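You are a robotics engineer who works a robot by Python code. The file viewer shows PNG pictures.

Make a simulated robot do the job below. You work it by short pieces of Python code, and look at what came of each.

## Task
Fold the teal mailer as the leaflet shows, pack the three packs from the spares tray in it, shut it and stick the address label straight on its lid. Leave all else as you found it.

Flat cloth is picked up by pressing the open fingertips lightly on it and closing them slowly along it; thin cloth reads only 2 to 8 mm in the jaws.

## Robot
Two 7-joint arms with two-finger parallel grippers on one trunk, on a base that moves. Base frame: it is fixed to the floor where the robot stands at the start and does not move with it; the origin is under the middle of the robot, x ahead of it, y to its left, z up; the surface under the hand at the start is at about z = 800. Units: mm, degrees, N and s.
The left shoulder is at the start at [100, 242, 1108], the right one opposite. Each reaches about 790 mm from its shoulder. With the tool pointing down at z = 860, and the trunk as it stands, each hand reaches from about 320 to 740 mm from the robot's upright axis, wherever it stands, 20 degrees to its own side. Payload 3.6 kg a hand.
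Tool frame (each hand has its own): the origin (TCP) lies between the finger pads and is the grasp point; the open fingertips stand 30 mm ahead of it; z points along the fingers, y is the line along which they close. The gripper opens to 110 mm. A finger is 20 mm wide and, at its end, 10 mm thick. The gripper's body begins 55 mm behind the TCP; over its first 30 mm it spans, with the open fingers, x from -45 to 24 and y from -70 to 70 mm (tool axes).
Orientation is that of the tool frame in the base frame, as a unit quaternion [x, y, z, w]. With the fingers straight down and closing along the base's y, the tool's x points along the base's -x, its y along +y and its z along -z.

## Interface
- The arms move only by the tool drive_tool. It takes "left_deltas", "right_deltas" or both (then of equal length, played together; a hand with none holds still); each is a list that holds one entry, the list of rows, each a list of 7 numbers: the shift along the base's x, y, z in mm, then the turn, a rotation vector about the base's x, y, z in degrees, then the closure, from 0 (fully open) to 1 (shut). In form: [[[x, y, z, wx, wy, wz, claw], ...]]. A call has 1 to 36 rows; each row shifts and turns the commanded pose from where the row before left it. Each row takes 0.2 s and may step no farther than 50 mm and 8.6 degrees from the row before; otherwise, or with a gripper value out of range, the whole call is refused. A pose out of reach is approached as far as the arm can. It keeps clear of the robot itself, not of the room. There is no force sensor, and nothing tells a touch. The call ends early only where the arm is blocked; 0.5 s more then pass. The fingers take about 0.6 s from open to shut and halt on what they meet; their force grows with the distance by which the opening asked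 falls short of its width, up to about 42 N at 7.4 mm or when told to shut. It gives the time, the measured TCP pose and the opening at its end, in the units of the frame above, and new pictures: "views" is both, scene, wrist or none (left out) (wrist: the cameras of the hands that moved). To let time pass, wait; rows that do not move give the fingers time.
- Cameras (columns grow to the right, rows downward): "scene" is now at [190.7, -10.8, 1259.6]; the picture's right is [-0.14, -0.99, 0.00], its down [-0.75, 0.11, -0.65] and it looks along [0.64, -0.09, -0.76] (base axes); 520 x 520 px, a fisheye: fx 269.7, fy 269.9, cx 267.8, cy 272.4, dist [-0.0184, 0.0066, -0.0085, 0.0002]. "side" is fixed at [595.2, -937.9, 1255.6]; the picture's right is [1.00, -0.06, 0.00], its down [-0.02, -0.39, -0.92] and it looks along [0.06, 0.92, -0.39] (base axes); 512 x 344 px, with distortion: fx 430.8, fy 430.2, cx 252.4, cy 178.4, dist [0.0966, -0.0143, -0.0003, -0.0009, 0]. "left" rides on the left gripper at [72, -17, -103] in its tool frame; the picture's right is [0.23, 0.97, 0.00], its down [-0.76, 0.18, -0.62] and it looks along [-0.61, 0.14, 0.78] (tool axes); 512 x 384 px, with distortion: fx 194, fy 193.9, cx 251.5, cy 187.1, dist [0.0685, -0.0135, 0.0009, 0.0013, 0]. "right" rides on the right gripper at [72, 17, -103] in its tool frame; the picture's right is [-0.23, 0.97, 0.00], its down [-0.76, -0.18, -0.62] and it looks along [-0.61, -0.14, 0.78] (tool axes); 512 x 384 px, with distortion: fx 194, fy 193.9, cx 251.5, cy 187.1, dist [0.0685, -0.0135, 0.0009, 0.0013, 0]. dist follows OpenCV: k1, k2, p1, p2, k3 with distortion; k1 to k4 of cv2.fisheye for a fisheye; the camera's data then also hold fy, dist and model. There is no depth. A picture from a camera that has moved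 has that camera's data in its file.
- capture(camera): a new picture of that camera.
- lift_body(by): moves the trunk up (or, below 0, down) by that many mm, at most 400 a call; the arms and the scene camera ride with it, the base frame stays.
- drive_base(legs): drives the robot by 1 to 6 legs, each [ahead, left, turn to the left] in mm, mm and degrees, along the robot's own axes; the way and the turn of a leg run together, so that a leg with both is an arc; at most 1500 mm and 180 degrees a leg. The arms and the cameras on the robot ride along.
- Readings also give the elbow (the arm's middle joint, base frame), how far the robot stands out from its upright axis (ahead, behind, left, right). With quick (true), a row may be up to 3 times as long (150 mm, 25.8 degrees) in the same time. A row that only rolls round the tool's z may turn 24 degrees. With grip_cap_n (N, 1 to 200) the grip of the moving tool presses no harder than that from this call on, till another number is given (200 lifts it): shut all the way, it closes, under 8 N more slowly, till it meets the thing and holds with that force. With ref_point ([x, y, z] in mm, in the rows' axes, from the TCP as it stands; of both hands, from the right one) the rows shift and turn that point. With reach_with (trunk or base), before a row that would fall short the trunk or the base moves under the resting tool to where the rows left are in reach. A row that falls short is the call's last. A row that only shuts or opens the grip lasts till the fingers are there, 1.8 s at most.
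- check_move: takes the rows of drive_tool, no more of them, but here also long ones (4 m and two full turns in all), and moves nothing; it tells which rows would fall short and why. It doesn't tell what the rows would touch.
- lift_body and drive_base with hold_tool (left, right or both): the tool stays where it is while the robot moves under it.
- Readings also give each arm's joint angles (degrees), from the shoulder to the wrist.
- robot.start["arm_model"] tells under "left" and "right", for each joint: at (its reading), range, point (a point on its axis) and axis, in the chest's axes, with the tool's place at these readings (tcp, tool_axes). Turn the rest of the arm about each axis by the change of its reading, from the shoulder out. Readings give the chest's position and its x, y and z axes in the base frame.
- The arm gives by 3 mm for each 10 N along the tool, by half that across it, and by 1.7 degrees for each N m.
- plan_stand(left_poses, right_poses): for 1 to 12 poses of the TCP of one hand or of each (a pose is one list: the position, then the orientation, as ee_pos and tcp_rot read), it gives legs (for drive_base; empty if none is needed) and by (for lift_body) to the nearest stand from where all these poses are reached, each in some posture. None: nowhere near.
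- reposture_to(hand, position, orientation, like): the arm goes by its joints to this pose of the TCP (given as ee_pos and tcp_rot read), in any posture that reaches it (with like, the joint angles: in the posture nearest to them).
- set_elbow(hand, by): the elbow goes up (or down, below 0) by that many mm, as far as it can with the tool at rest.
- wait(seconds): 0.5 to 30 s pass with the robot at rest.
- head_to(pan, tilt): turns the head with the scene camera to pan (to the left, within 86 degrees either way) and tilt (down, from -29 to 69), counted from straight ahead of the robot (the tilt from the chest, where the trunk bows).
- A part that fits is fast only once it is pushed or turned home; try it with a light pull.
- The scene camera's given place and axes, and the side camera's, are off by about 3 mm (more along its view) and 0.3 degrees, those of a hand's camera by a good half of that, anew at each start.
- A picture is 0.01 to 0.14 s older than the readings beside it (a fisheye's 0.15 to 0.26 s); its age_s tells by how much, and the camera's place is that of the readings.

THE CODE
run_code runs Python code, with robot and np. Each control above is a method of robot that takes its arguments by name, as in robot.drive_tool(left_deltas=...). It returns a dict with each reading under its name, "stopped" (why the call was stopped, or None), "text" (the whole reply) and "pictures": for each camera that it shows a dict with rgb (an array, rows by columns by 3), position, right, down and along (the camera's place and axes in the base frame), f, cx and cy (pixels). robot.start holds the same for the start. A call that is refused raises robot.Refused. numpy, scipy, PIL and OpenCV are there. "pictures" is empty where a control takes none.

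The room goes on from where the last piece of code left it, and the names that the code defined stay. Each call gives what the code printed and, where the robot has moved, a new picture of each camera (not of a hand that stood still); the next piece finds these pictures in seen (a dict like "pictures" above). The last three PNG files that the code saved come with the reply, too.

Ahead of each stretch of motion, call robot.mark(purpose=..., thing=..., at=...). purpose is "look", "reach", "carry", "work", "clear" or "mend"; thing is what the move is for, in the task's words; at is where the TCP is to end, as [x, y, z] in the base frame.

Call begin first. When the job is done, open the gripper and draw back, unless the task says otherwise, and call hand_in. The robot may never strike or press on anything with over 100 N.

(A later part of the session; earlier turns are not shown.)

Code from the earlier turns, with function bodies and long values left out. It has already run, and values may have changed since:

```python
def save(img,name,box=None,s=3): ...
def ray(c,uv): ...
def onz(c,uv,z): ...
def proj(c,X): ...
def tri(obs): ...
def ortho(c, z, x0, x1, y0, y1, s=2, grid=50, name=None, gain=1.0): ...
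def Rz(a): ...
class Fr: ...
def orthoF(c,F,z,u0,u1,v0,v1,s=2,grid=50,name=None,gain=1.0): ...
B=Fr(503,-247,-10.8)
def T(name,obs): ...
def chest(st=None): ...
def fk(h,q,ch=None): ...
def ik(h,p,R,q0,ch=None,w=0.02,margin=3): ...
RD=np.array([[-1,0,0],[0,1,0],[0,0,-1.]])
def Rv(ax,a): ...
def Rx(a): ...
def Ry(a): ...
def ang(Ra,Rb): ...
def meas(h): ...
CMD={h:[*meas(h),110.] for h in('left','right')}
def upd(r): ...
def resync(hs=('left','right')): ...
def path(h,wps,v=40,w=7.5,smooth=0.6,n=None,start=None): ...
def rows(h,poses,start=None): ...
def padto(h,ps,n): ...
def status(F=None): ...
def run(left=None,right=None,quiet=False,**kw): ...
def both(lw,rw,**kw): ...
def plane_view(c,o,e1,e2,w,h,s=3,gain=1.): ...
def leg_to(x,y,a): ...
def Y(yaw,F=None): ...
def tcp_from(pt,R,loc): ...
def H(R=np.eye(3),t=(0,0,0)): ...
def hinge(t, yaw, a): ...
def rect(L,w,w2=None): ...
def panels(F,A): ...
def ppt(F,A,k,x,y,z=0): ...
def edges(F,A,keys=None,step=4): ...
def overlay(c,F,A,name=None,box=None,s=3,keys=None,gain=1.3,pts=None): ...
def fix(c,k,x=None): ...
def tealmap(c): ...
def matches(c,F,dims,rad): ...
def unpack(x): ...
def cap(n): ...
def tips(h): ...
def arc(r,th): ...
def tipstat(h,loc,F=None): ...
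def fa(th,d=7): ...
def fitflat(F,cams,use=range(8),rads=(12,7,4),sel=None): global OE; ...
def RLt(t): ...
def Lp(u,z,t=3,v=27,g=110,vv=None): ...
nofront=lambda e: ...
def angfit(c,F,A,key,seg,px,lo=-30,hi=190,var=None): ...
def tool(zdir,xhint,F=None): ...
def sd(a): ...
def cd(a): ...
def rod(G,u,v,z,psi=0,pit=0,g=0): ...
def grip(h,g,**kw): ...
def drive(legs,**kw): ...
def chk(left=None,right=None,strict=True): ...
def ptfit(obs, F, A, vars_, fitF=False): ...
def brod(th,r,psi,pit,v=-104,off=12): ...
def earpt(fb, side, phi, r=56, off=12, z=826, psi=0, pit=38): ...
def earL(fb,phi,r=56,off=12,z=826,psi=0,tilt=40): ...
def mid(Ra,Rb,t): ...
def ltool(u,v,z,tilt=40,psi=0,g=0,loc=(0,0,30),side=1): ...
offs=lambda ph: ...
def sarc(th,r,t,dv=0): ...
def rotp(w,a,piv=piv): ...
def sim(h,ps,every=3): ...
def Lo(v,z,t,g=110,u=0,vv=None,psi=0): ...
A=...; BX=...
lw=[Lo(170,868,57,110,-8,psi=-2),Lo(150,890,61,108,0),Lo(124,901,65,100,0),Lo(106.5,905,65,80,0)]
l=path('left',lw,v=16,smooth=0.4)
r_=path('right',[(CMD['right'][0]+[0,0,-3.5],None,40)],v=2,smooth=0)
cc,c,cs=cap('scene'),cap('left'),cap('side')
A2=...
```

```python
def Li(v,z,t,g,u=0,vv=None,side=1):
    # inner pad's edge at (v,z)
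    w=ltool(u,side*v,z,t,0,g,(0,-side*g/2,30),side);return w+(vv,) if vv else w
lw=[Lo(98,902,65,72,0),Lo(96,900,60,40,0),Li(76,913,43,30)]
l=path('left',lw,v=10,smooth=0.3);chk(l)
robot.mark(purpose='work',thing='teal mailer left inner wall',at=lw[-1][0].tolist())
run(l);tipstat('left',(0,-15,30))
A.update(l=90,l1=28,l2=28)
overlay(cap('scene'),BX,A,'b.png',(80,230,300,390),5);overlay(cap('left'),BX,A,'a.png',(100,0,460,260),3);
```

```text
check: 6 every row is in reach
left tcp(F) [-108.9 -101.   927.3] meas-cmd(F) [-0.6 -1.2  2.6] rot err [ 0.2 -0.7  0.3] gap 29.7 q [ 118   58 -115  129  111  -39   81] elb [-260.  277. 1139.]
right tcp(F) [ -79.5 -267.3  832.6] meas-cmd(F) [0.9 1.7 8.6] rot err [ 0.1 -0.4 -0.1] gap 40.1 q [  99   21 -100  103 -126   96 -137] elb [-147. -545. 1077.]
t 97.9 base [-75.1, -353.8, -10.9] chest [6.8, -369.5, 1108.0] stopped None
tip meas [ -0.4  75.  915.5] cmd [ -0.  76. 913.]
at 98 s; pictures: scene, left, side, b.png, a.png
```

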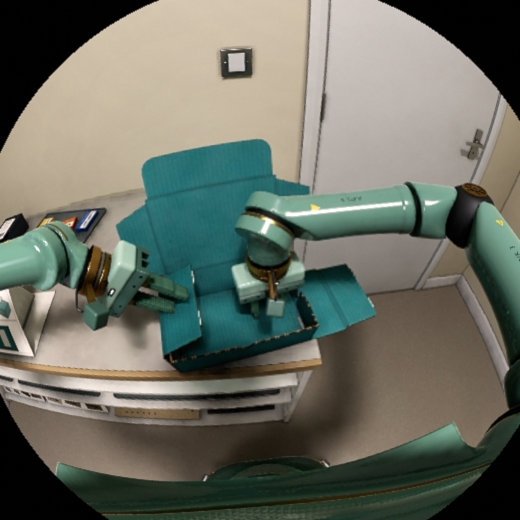

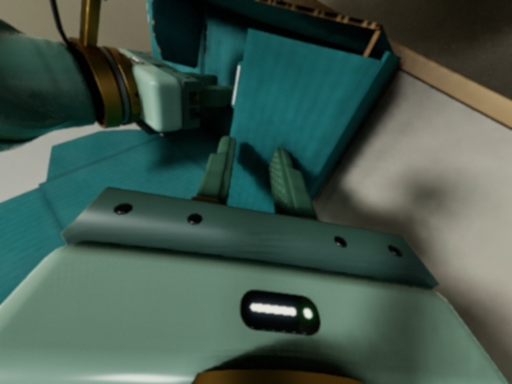

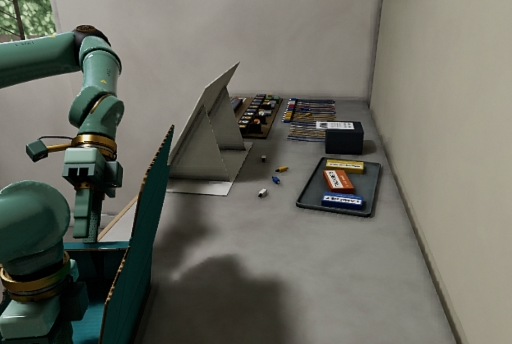

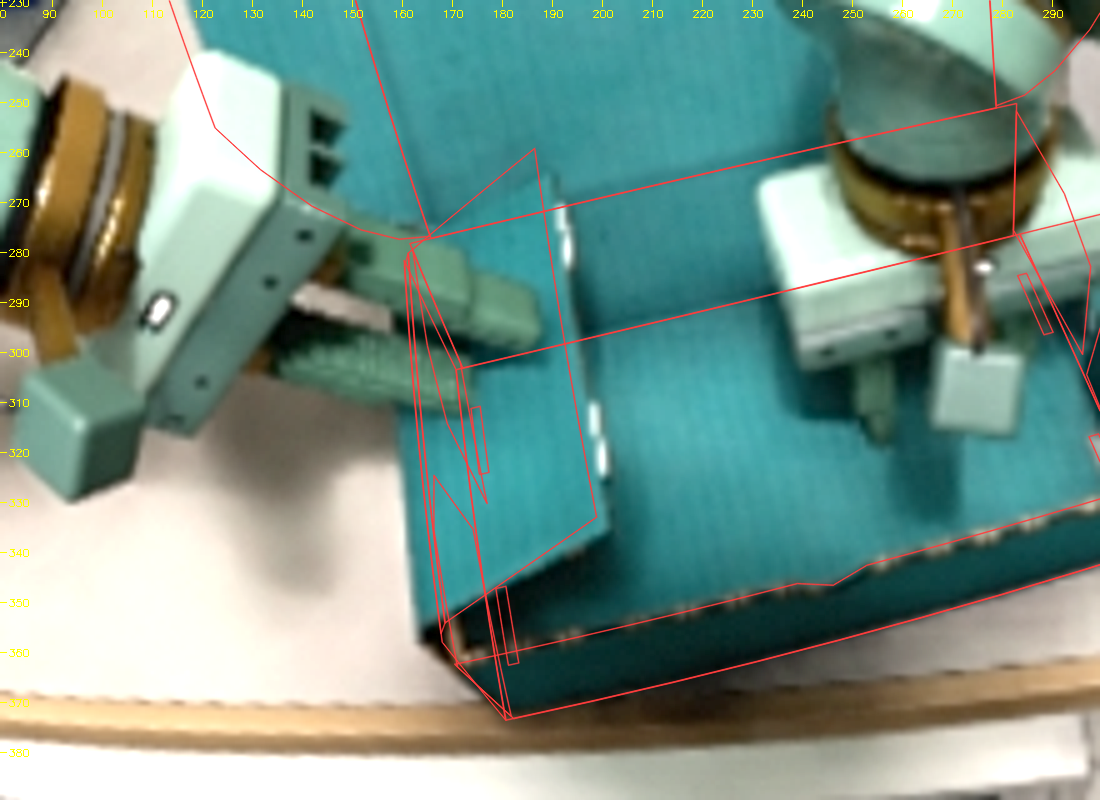

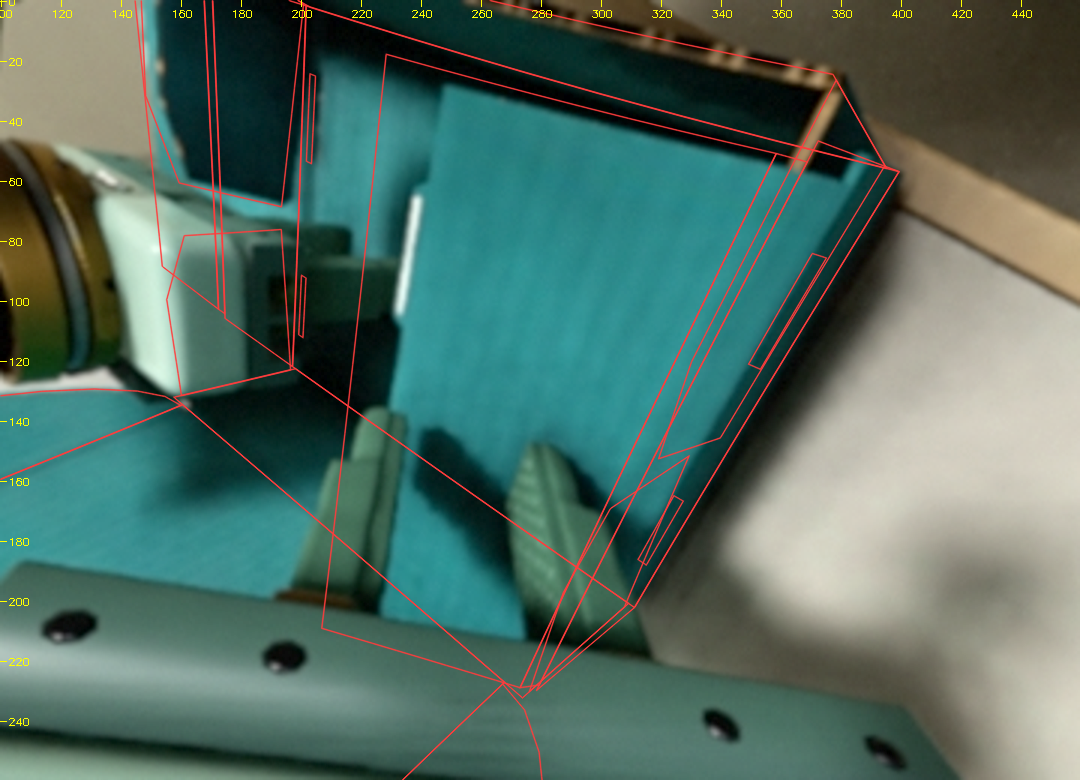

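```python
lw=[Li(80,899,22,28),Li(81,890,6,32),Li(80,886.5,0,50),Li(79,884,0,64),Li(77,874,0,64)]
l=path('left',lw,v=6,w=6,smooth=0.3);chk(l)
robot.mark(purpose='work',thing='teal mailer left inner wall',at=lw[-1][0].tolist())
run(l);tipstat('left',(0,-32,30))
A.update(l=85,l1=52,l2=52)
overlay(cap('scene'),BX,A,'b.png',(80,230,300,390),5);overlay(cap('left'),BX,A,'a.png',(100,0,460,260),3);
```

```text
check: 11 every row is in reach
left tcp(F) [-109.  -100.3  908.1] meas-cmd(F) [-0.4 -2.   4.1] rot err [-0.4 -0.3  0.1] gap 64.1 q [ 133   27 -126  119  125  -70  108] elb [-182.  145. 1231.]
right tcp(F) [ -79.5 -267.3  832.6] meas-cmd(F) [0.9 1.7 8.6] rot err [ 0.2 -0.4 -0.1] gap 40.1 q [  99   21 -100  103 -126   95 -137] elb [-147. -545. 1077.]
t 100.5 base [-75.1, -353.9, -10.9] chest [6.5, -369.9, 1108.2] stopped None
tip meas [ -0.6  74.8 878.4] cmd [  0.  77. 874.]
at 100 s; pictures: scene, left, side, b.png, a.png
```

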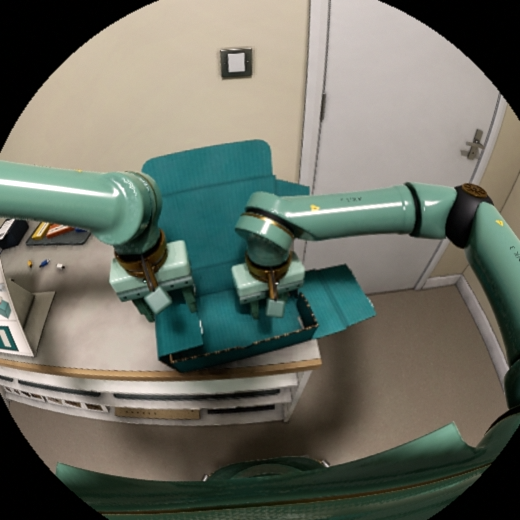

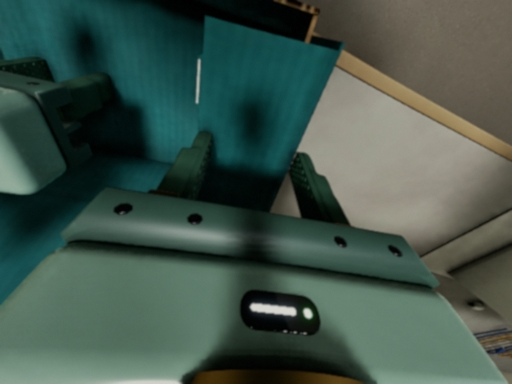

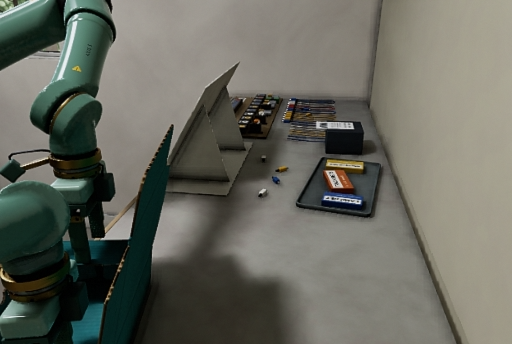

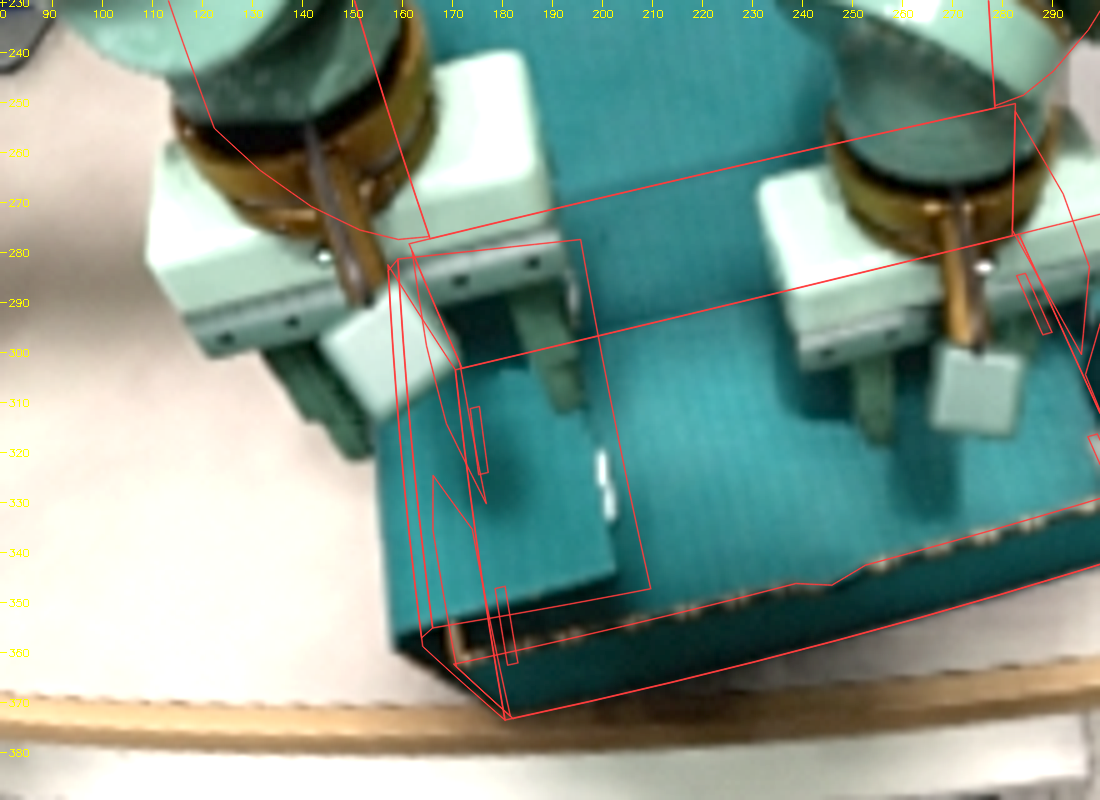

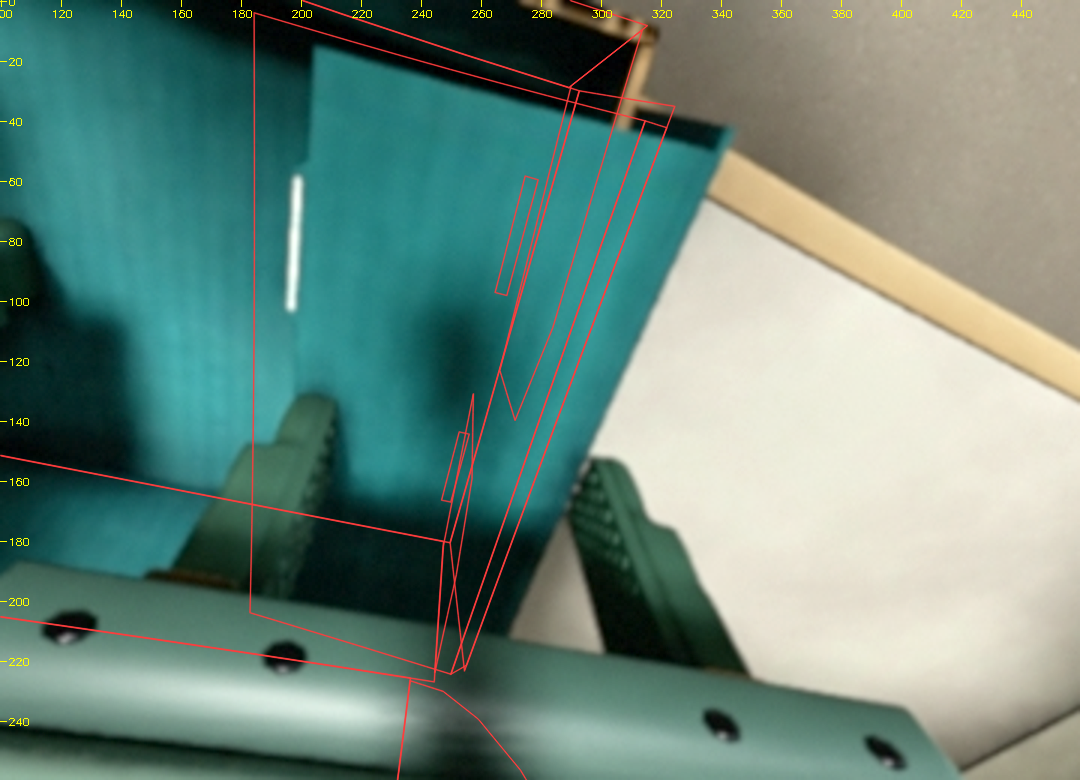

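```python
lw=[Li(77.5,874.5,3,76),Li(78,873,14,76),Li(78,871,11,53,vv=4),Li(76,859,3,52)]
l=path('left',lw,v=6,w=6,smooth=0.25)
# slow the jaws a little
l=path('left',lw,v=6,w=6,smooth=0.25,n=9);chk(l)
robot.mark(purpose='work',thing='teal mailer left inner wall',at=lw[-1][0].tolist())
run(l);tipstat('left',(0,-26,30))
A.update(l=89,l1=58,l2=58)
overlay(cap('scene'),BX,A,'b.png',(80,230,300,390),5);overlay(cap('left'),BX,A,'a.png',(100,0,460,260),3);
```

```text
check: 9 every row is in reach
left tcp(F) [-108.7 -105.1  890.9] meas-cmd(F) [-1.  -1.5  3.3] rot err [ 0.  -0.  -0.1] gap 53.2 q [ 130   28 -125  119  120  -67  108] elb [-180.  150. 1218.]
right tcp(F) [ -79.5 -267.2  832.6] meas-cmd(F) [0.8 1.8 8.6] rot err [ 0.1 -0.4 -0.1] gap 40.1 q [  99   21 -100  103 -126   96 -137] elb [-147. -545. 1077.]
t 102.7 base [-75.2, -353.8, -10.9] chest [6.7, -369.6, 1108.1] stopped None
tip meas [ -1.3  74.7 862.3] cmd [ -0.  76. 859.]
at 103 s; pictures: scene, left, side, b.png, a.png
```

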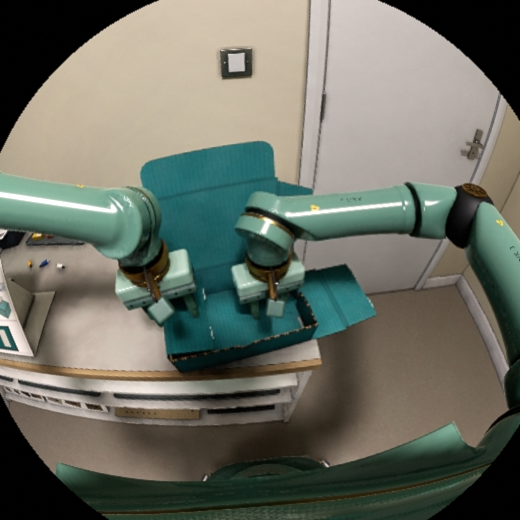

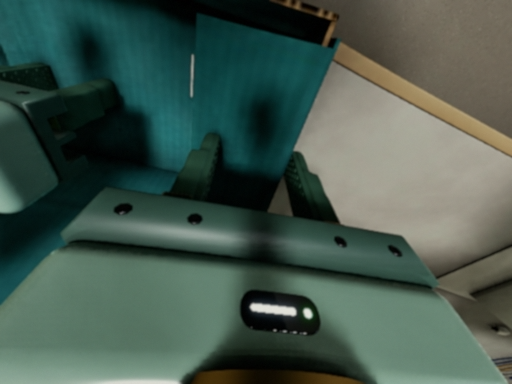

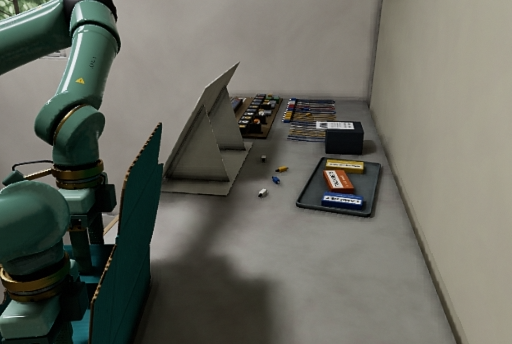

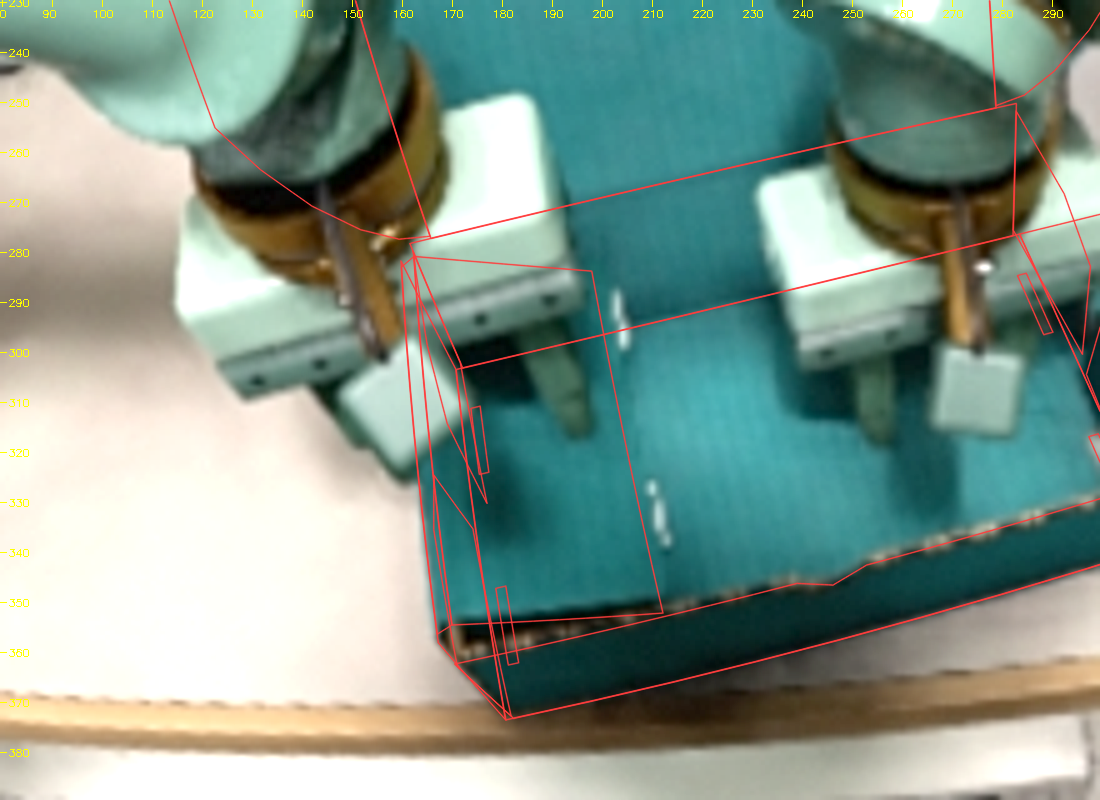

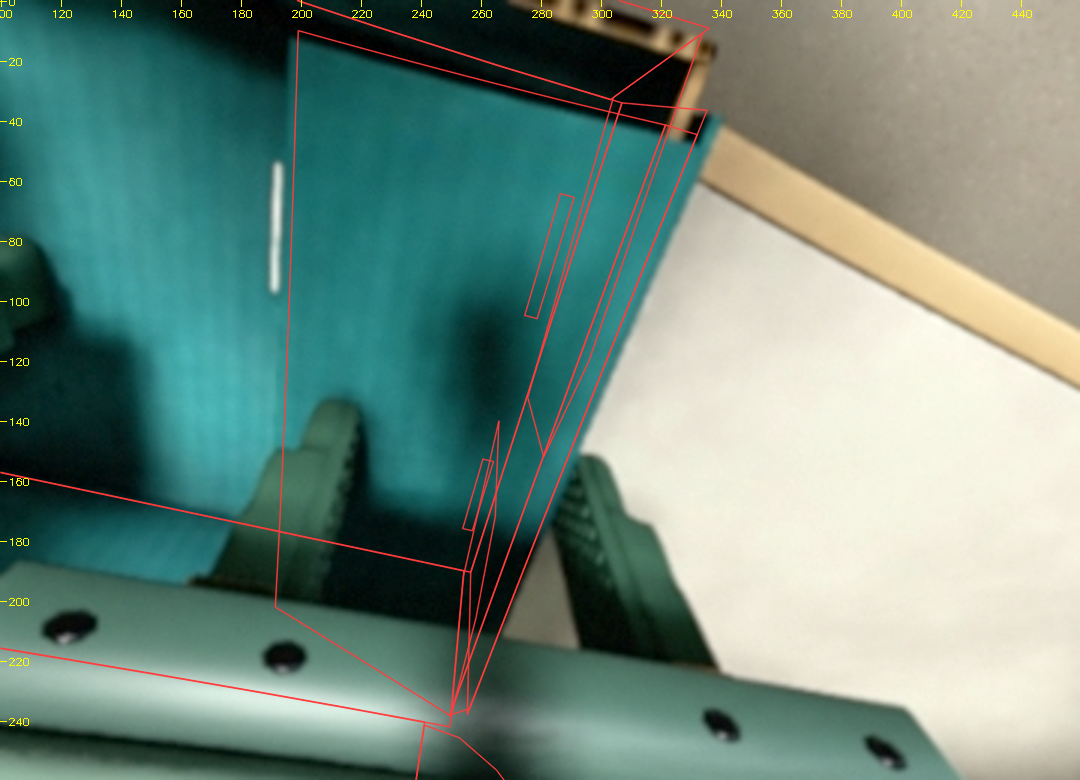

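```python
lw=[Li(77,848,2,51),Li(81,838,0,47),Li(89,829,0,39),Li(98,823,0,30),Li(104,820,0,24)]
l=path('left',lw,v=6,w=6,smooth=0.25);chk(l)
robot.mark(purpose='work',thing='teal mailer left inner wall',at=lw[-1][0].tolist())
run(l);tipstat('left',(0,-12,30))
A.update(l=89,l1=85,l2=85,f=88,b=89)
overlay(cap('scene'),BX,None,'b.png',(120,250,260,390),7);overlay(cap('right'),BX,A,'a.png',(312,40,512,260),4,gain=1.8);
```

```text
check: 8 every row is in reach
left tcp(F) [-110.3  -95.6  854.8] meas-cmd(F) [-0.6 -4.2  4.8] rot err [-0.6 -0.8 -0.4] gap 25.1 q [ 126   26 -128  119  114  -66  110] elb [-172.  144. 1200.]
right tcp(F) [ -79.5 -267.3  832.6] meas-cmd(F) [0.9 1.7 8.6] rot err [ 0.2 -0.4 -0.1] gap 40.1 q [  99   21 -100  103 -126   95 -137] elb [-147. -545. 1077.]
t 104.7 base [-75.1, -353.9, -11.0] chest [6.1, -371.5, 1108.3] stopped None
tip meas [ -1.   99.6 824.9] cmd [ -0. 104. 820.]
at 105 s; pictures: scene, left, side, b.png, a.png
```

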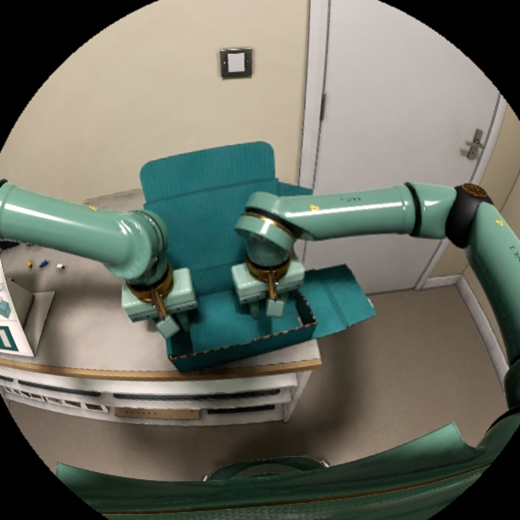

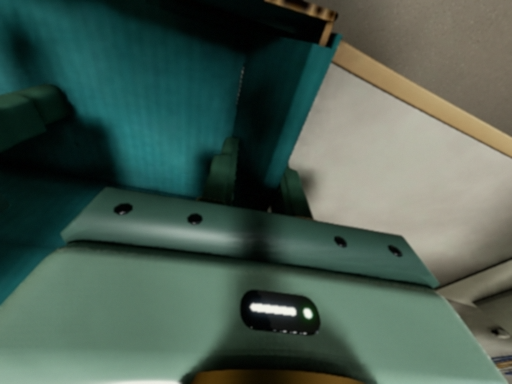

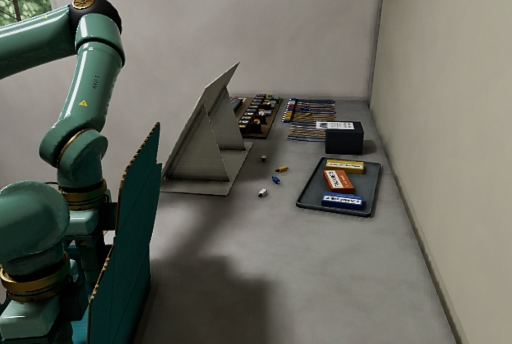

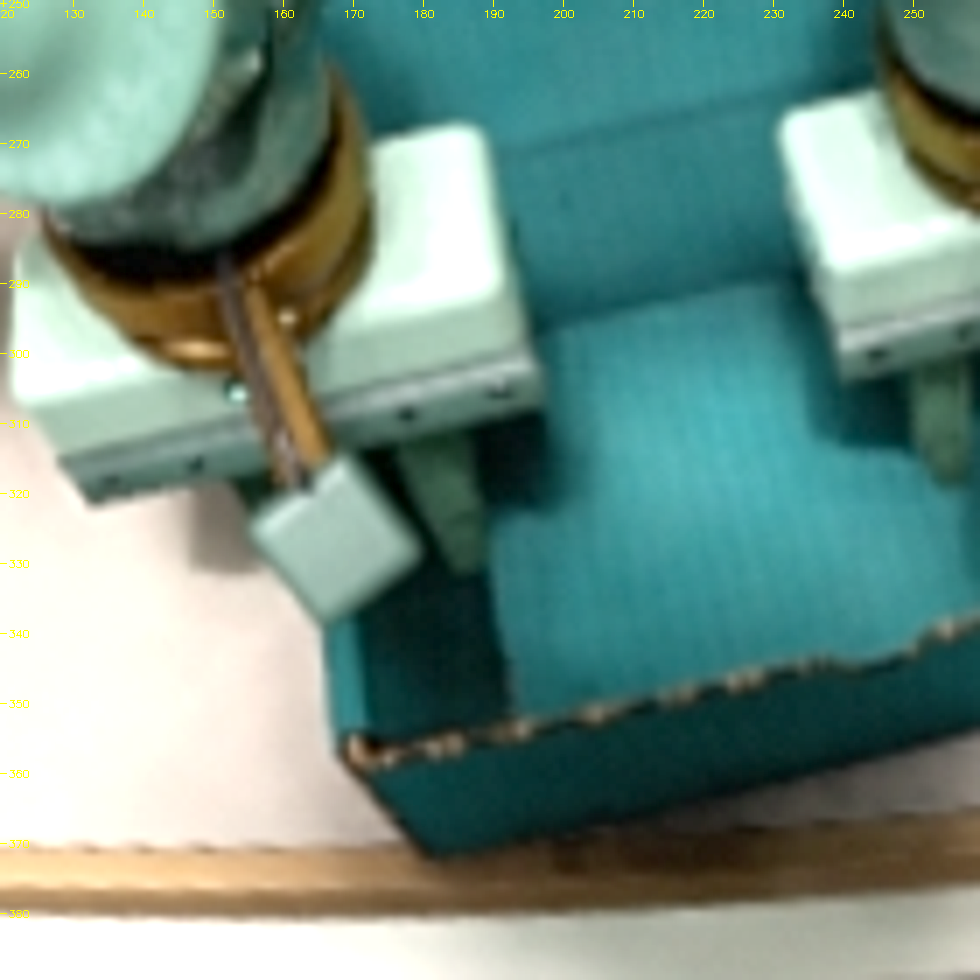

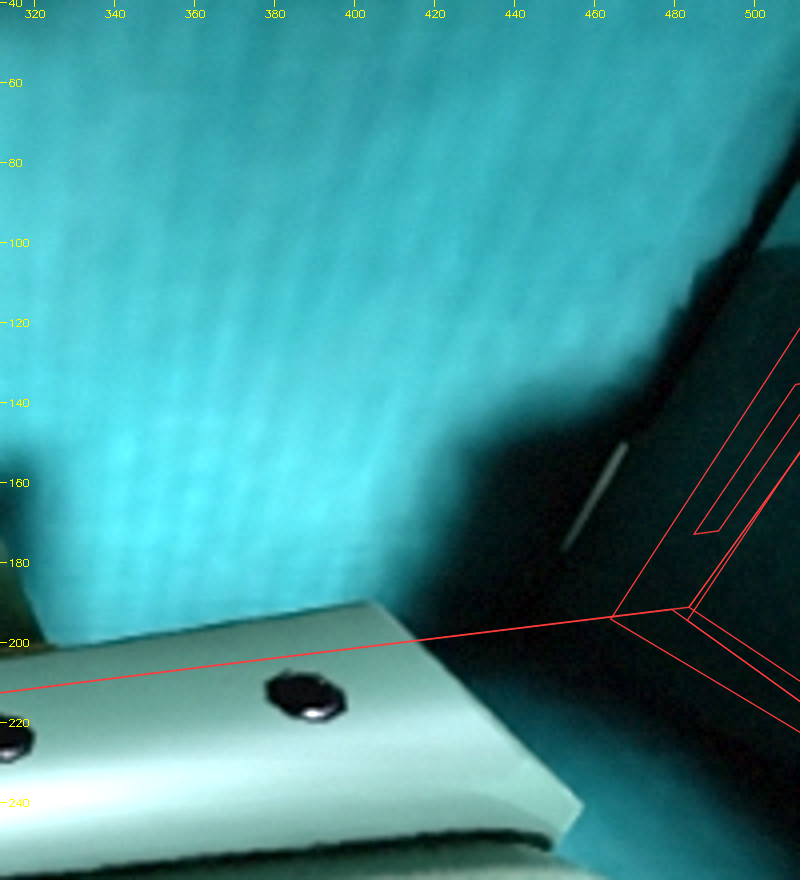

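```python
p=BX.w([0,121.5,849.5])
robot.mark(purpose='work',thing='teal mailer left inner wall',at=p.tolist())
run([[BX.w([0,118.5,849.5]),Y(0,BX),17],[p,Y(0,BX),10],[p,Y(0,BX),0]],grip_cap_n=25)
overlay(cap('left'),BX,None,'b.png',(180,0,400,230),4.5,gain=1.8);overlay(cap('right'),BX,A,'a.png',(312,40,512,260),4,gain=2.2);
```

```text
left tcp(F) [-110.6  -92.   855.4] meas-cmd(F) [-0.  -6.   5.9] rot err [-1.3 -0.9 -0.4] gap 21.1 q [ 125   28 -128  119  113  -66  110] elb [-171.  155. 1196.]
right tcp(F) [ -79.7 -267.2  832.6] meas-cmd(F) [0.6 1.9 8.6] rot err [ 0.2 -0.5 -0.1] gap 40.4 q [  99   21 -100  103 -126   95 -137] elb [-149. -542. 1079.]
t 105.6 base [-75.2, -353.9, -11.0] chest [4.8, -371.2, 1111.4] stopped None
at 106 s; pictures: scene, left, side, b.png, a.png
```

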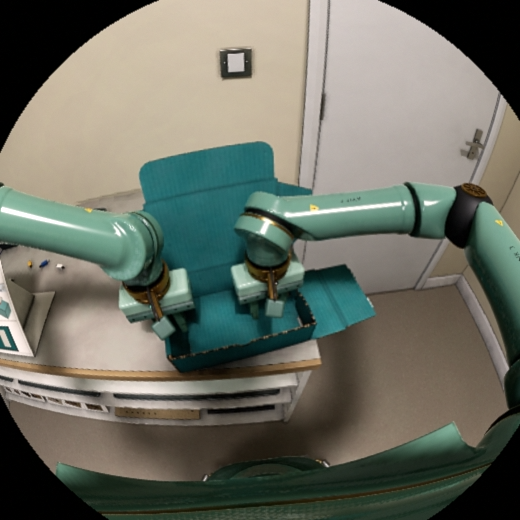

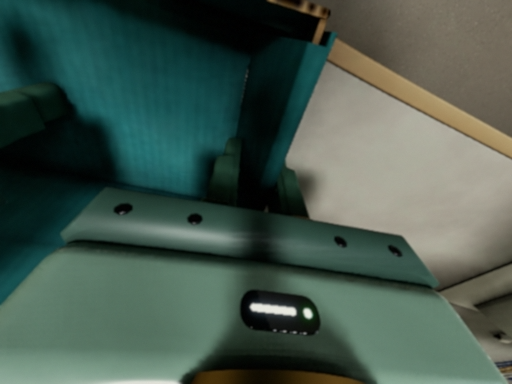

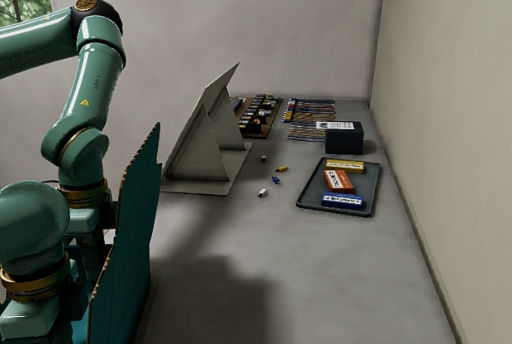

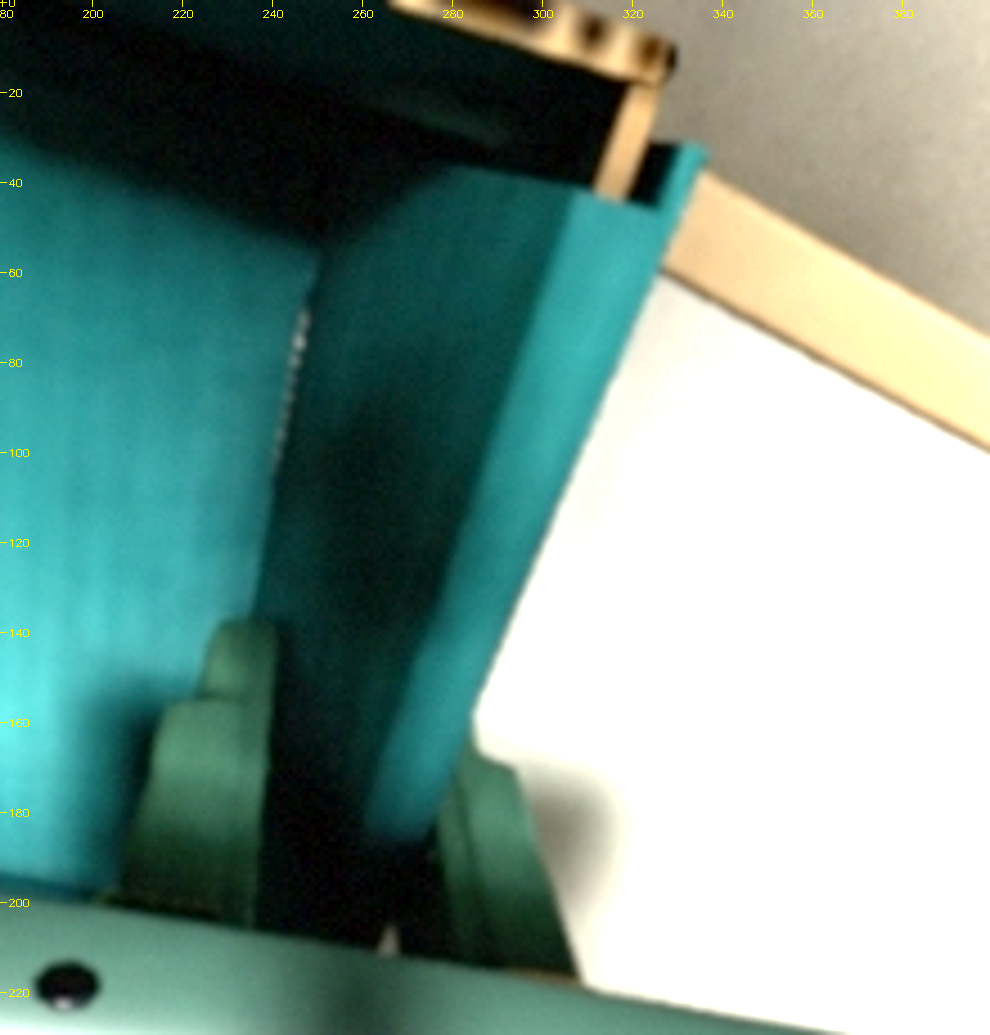

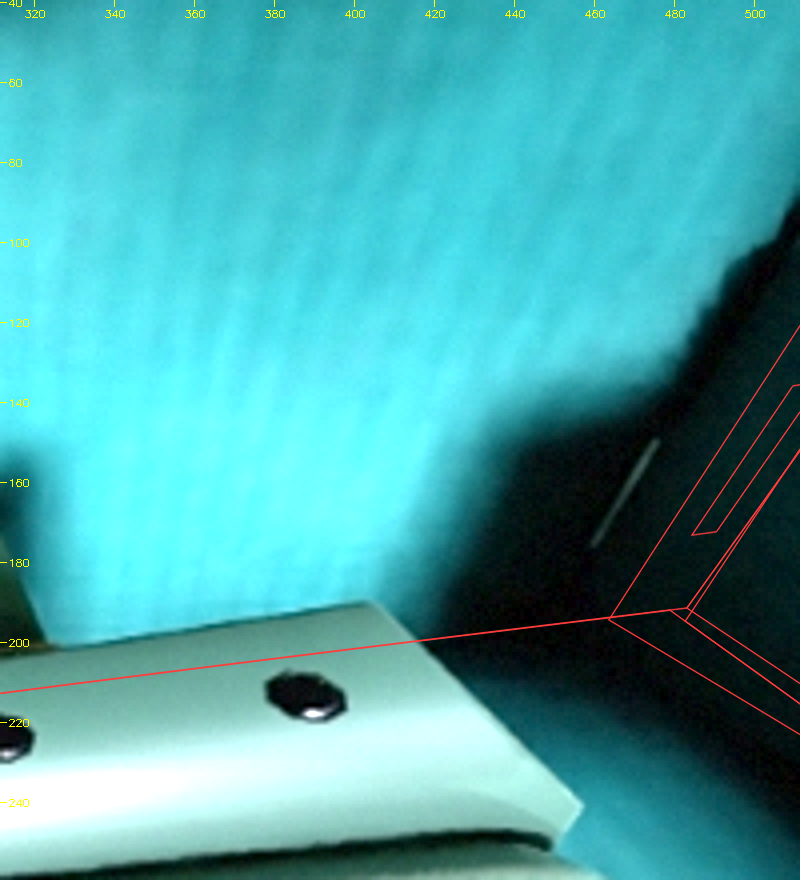

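```python
p=BX.w([0,120,857])
robot.mark(purpose='work',thing='teal mailer left inner wall',at=p.tolist())
run([[BX.w([0,120,853.5]),Y(0,BX),0],[p,Y(0,BX),0],[p,Y(0,BX),0],[p,Y(0,BX),0]],grip_cap_n=30)
overlay(cap('left'),BX,None,'b.png',(180,0,400,230),4.5,gain=1.8);overlay(cap('right'),BX,A,'a.png',(312,40,512,260),4,gain=2.2);
```

```text
left tcp(F) [-112.   -86.6  859.2] meas-cmd(F) [-1.6  0.8  2.2] rot err [ 0.3 -0.3 -0.4] gap 8.9 q [ 126   28 -128  119  115  -68  110] elb [-173.  151. 1201.]
right tcp(F) [ -80.9 -266.2  833.3] meas-cmd(F) [-0.5  2.9  9.3] rot err [ 0.1 -0.3  0. ] gap 40.4 q [  99   21 -100  103 -126   95 -138] elb [-149. -542. 1075.]
t 107.2 base [-75.2, -353.8, -10.9] chest [6.4, -369.8, 1109.5] stopped None
at 107 s; pictures: scene, left, side, b.png, a.png
```

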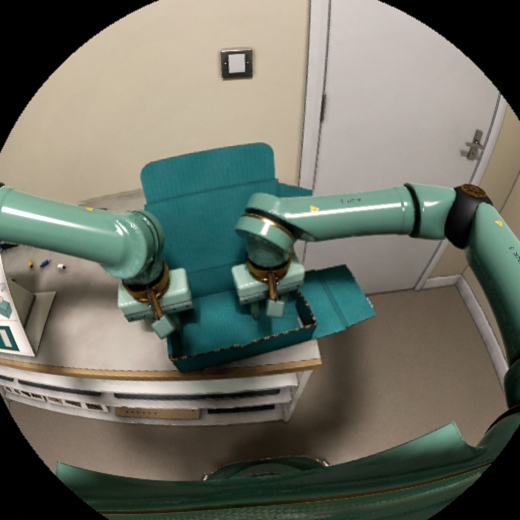

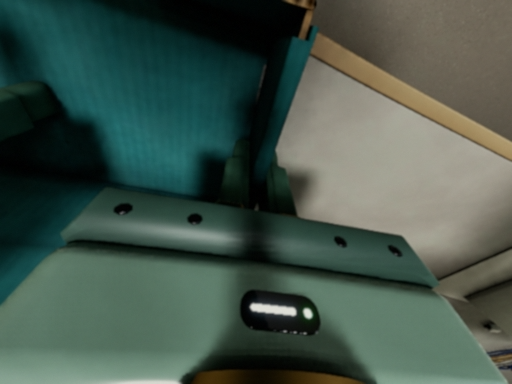

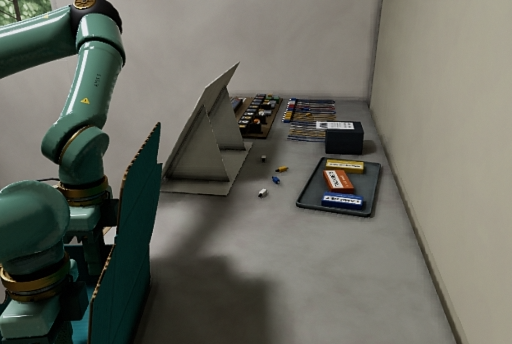

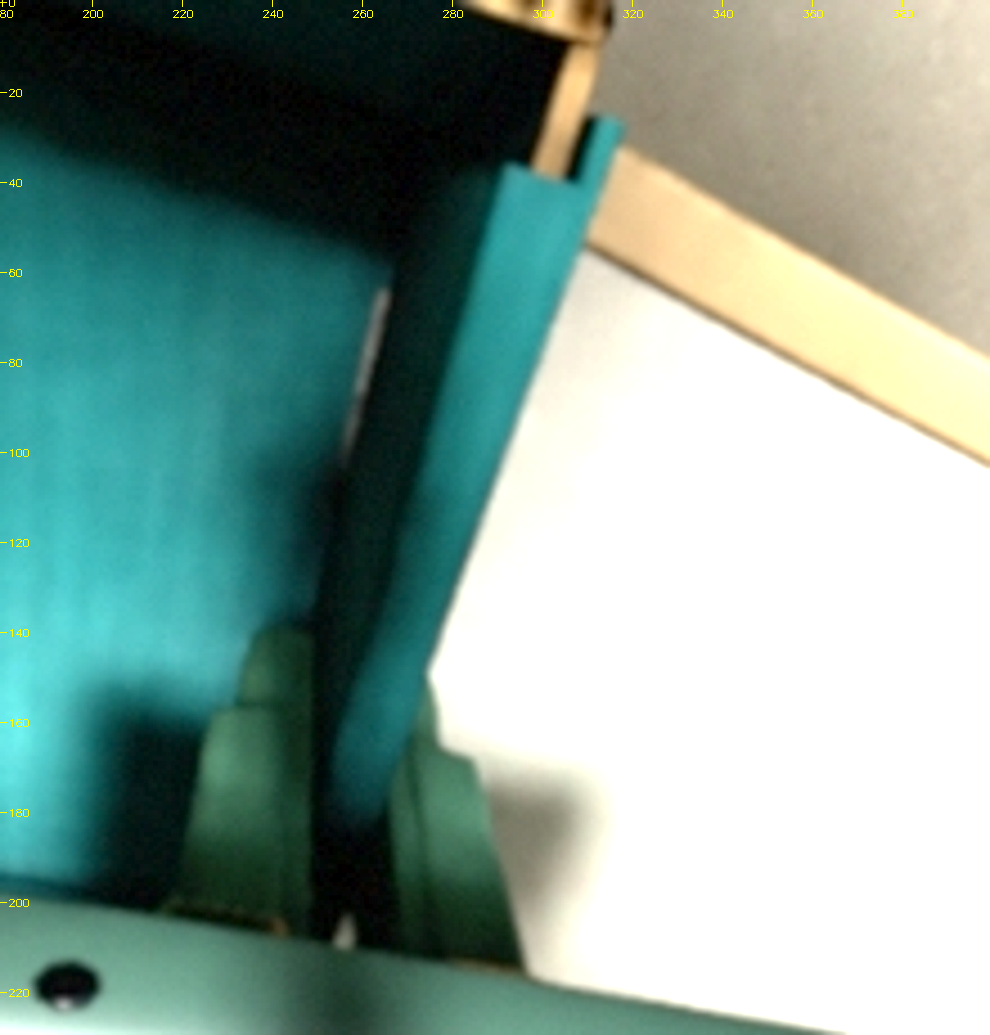

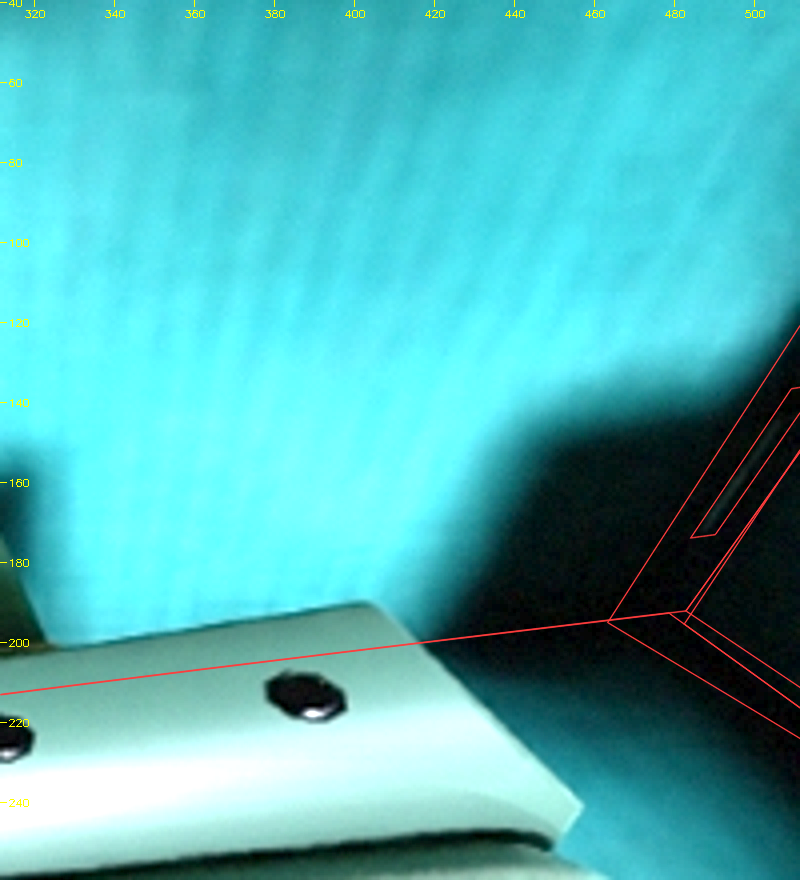

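```python
p=BX.w([0,120.5,853.5])
robot.mark(purpose='work',thing='teal mailer left inner wall',at=p.tolist())
run([[p,Y(0,BX),0],[p,Y(0,BX),0],[p,Y(0,BX),28]])
overlay(cap('left'),BX,None,'b.png',(180,0,400,230),4.5,gain=1.8);overlay(cap('right'),BX,A,'a.png',(392,60,512,240),5,gain=3.5);
```

```text
left tcp(F) [-110.9  -88.3  853.6] meas-cmd(F) [-0.5 -1.4  0.1] rot err [ 0.4 -0.4 -0. ] gap 27.5 q [ 125   27 -128  118  114  -67  111] elb [-171.  147. 1196.]
right tcp(F) [ -80.9 -266.2  833.3] meas-cmd(F) [-0.5  2.9  9.3] rot err [ 0.1 -0.3  0. ] gap 40.4 q [  99   21 -100  103 -126   95 -138] elb [-149. -542. 1075.]
t 108.0 base [-75.1, -353.9, -11.0] chest [6.4, -370.3, 1109.4] stopped None
at 108 s; pictures: scene, left, side, b.png, a.png
```

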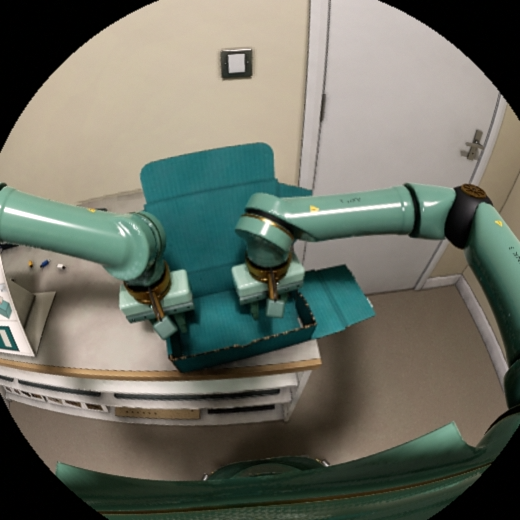

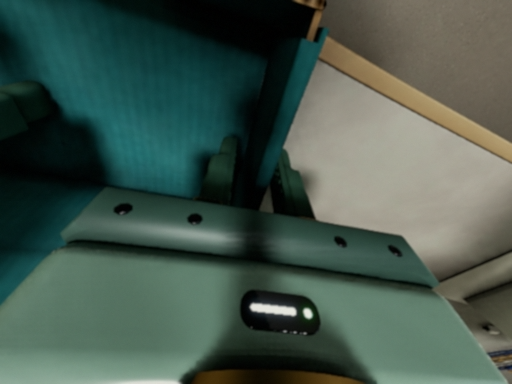

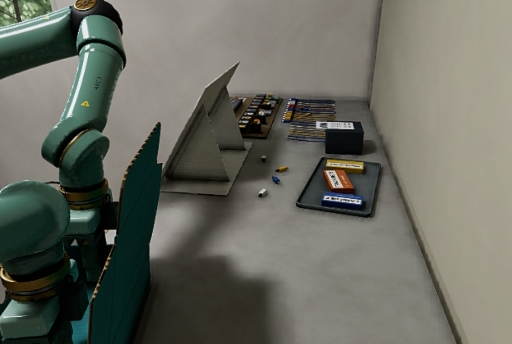

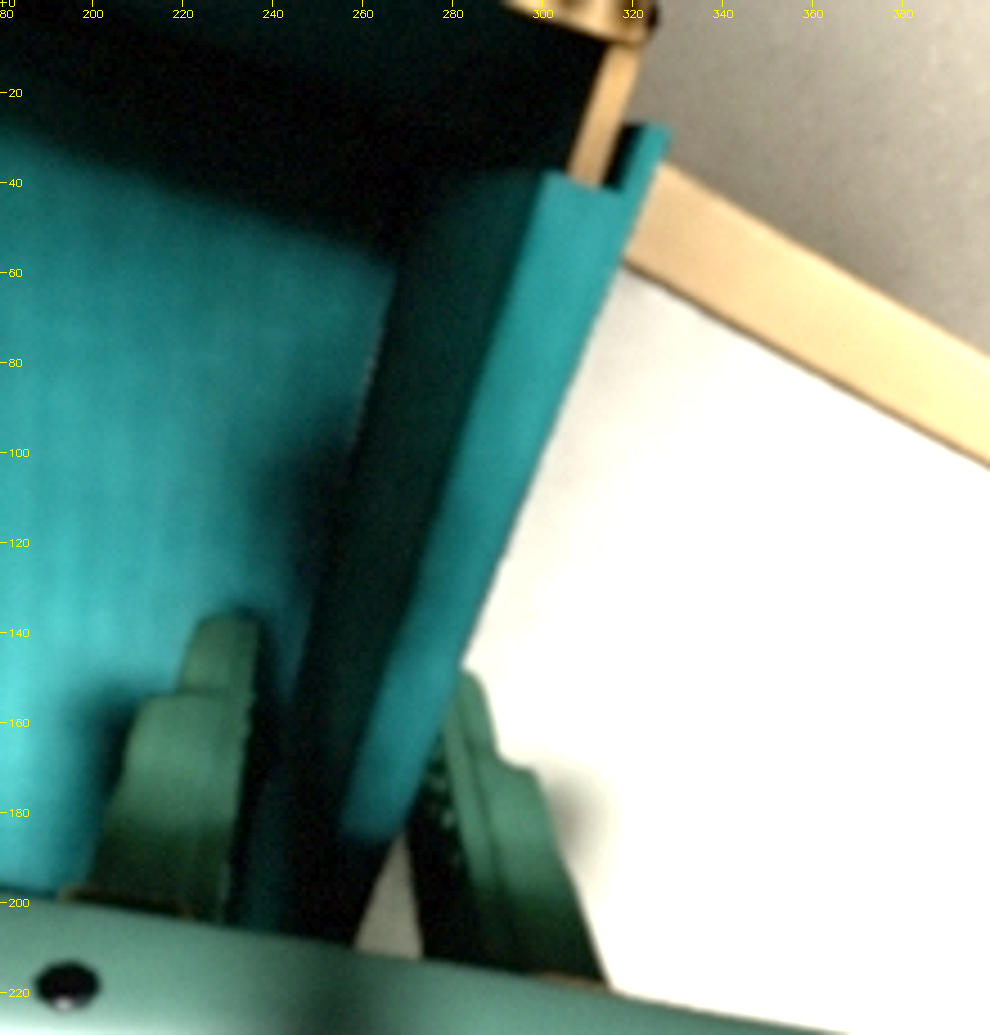

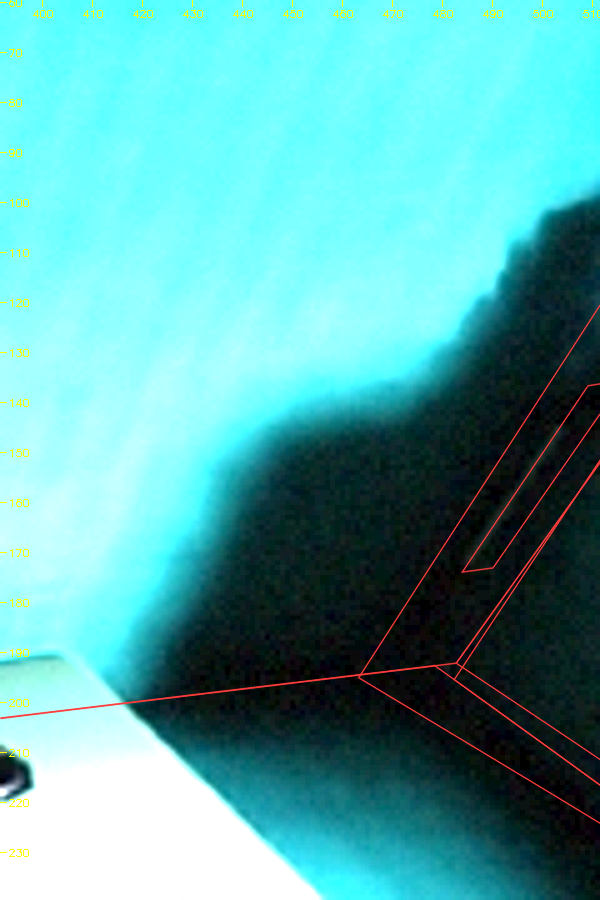

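```python
hl=np.array([0,120.5,853.5])
p=B.w([-60,-186,0]);G=Fr(p[0],p[1],-12.3)
def Ro(w,z,t,g=110,u=0,vv=None,F=None):
    F=F or BX;R=F.R@Rx(t)@RD
    x=(tcp_from(F.w([u,-w,z]),R,(0,-min(g,108.2)/2,30)),R,g);return x+(vv,) if vv else x
robot.mark(purpose='reach',thing='teal mailer right side wall',at=Ro(215,785,90,F=G)[0].tolist())
pr=BX.l(CMD['right'][0])
rw=[(BX.w([pr[0],pr[1],880]),None,40,30),(BX.w([pr[0],pr[1]-20,925]),None,50),Ro(250,880,30,90,F=G),Ro(305,815,70,110,F=G),Ro(300,785,90,F=G),Ro(218,785,90,F=G,vv=28)]
r_=path('right',rw)
l=[[BX.w(hl),Y(0,BX),0]]*6
l+=path('left',[(G.w(hl),Y(0,G),0),(G.w(hl-[0,0,3.5]),None,0,2)],v=10,w=2.5,start=l[-1])
chk(l,r_);sim('right',r_,4)
```

```text
check: 20 right hand would fall short: row 11, 12, 13, 14, 15, 16 (row 11: joint 7 at its end (1 is at the shoulder); short by 10.0 mm and 4.0 degrees; another posture of the arm reaches the last pose; with reach_with the robot looks for a place from which the rows are in reach)
Traceback (most recent call last):
  File "code60", line 13, in <module>
    chk(l,r_);sim('right',r_,4)
    ~~~^^^^^^
  File "code32", line 10, in chk
    if strict and 'every row' not in t: raise RuntimeError('reach')
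                                        ^^^^^^^^^^^^^^^^^^^^^^^^^^^
RuntimeError: reach
at 108 s; pictures: scene, side
```

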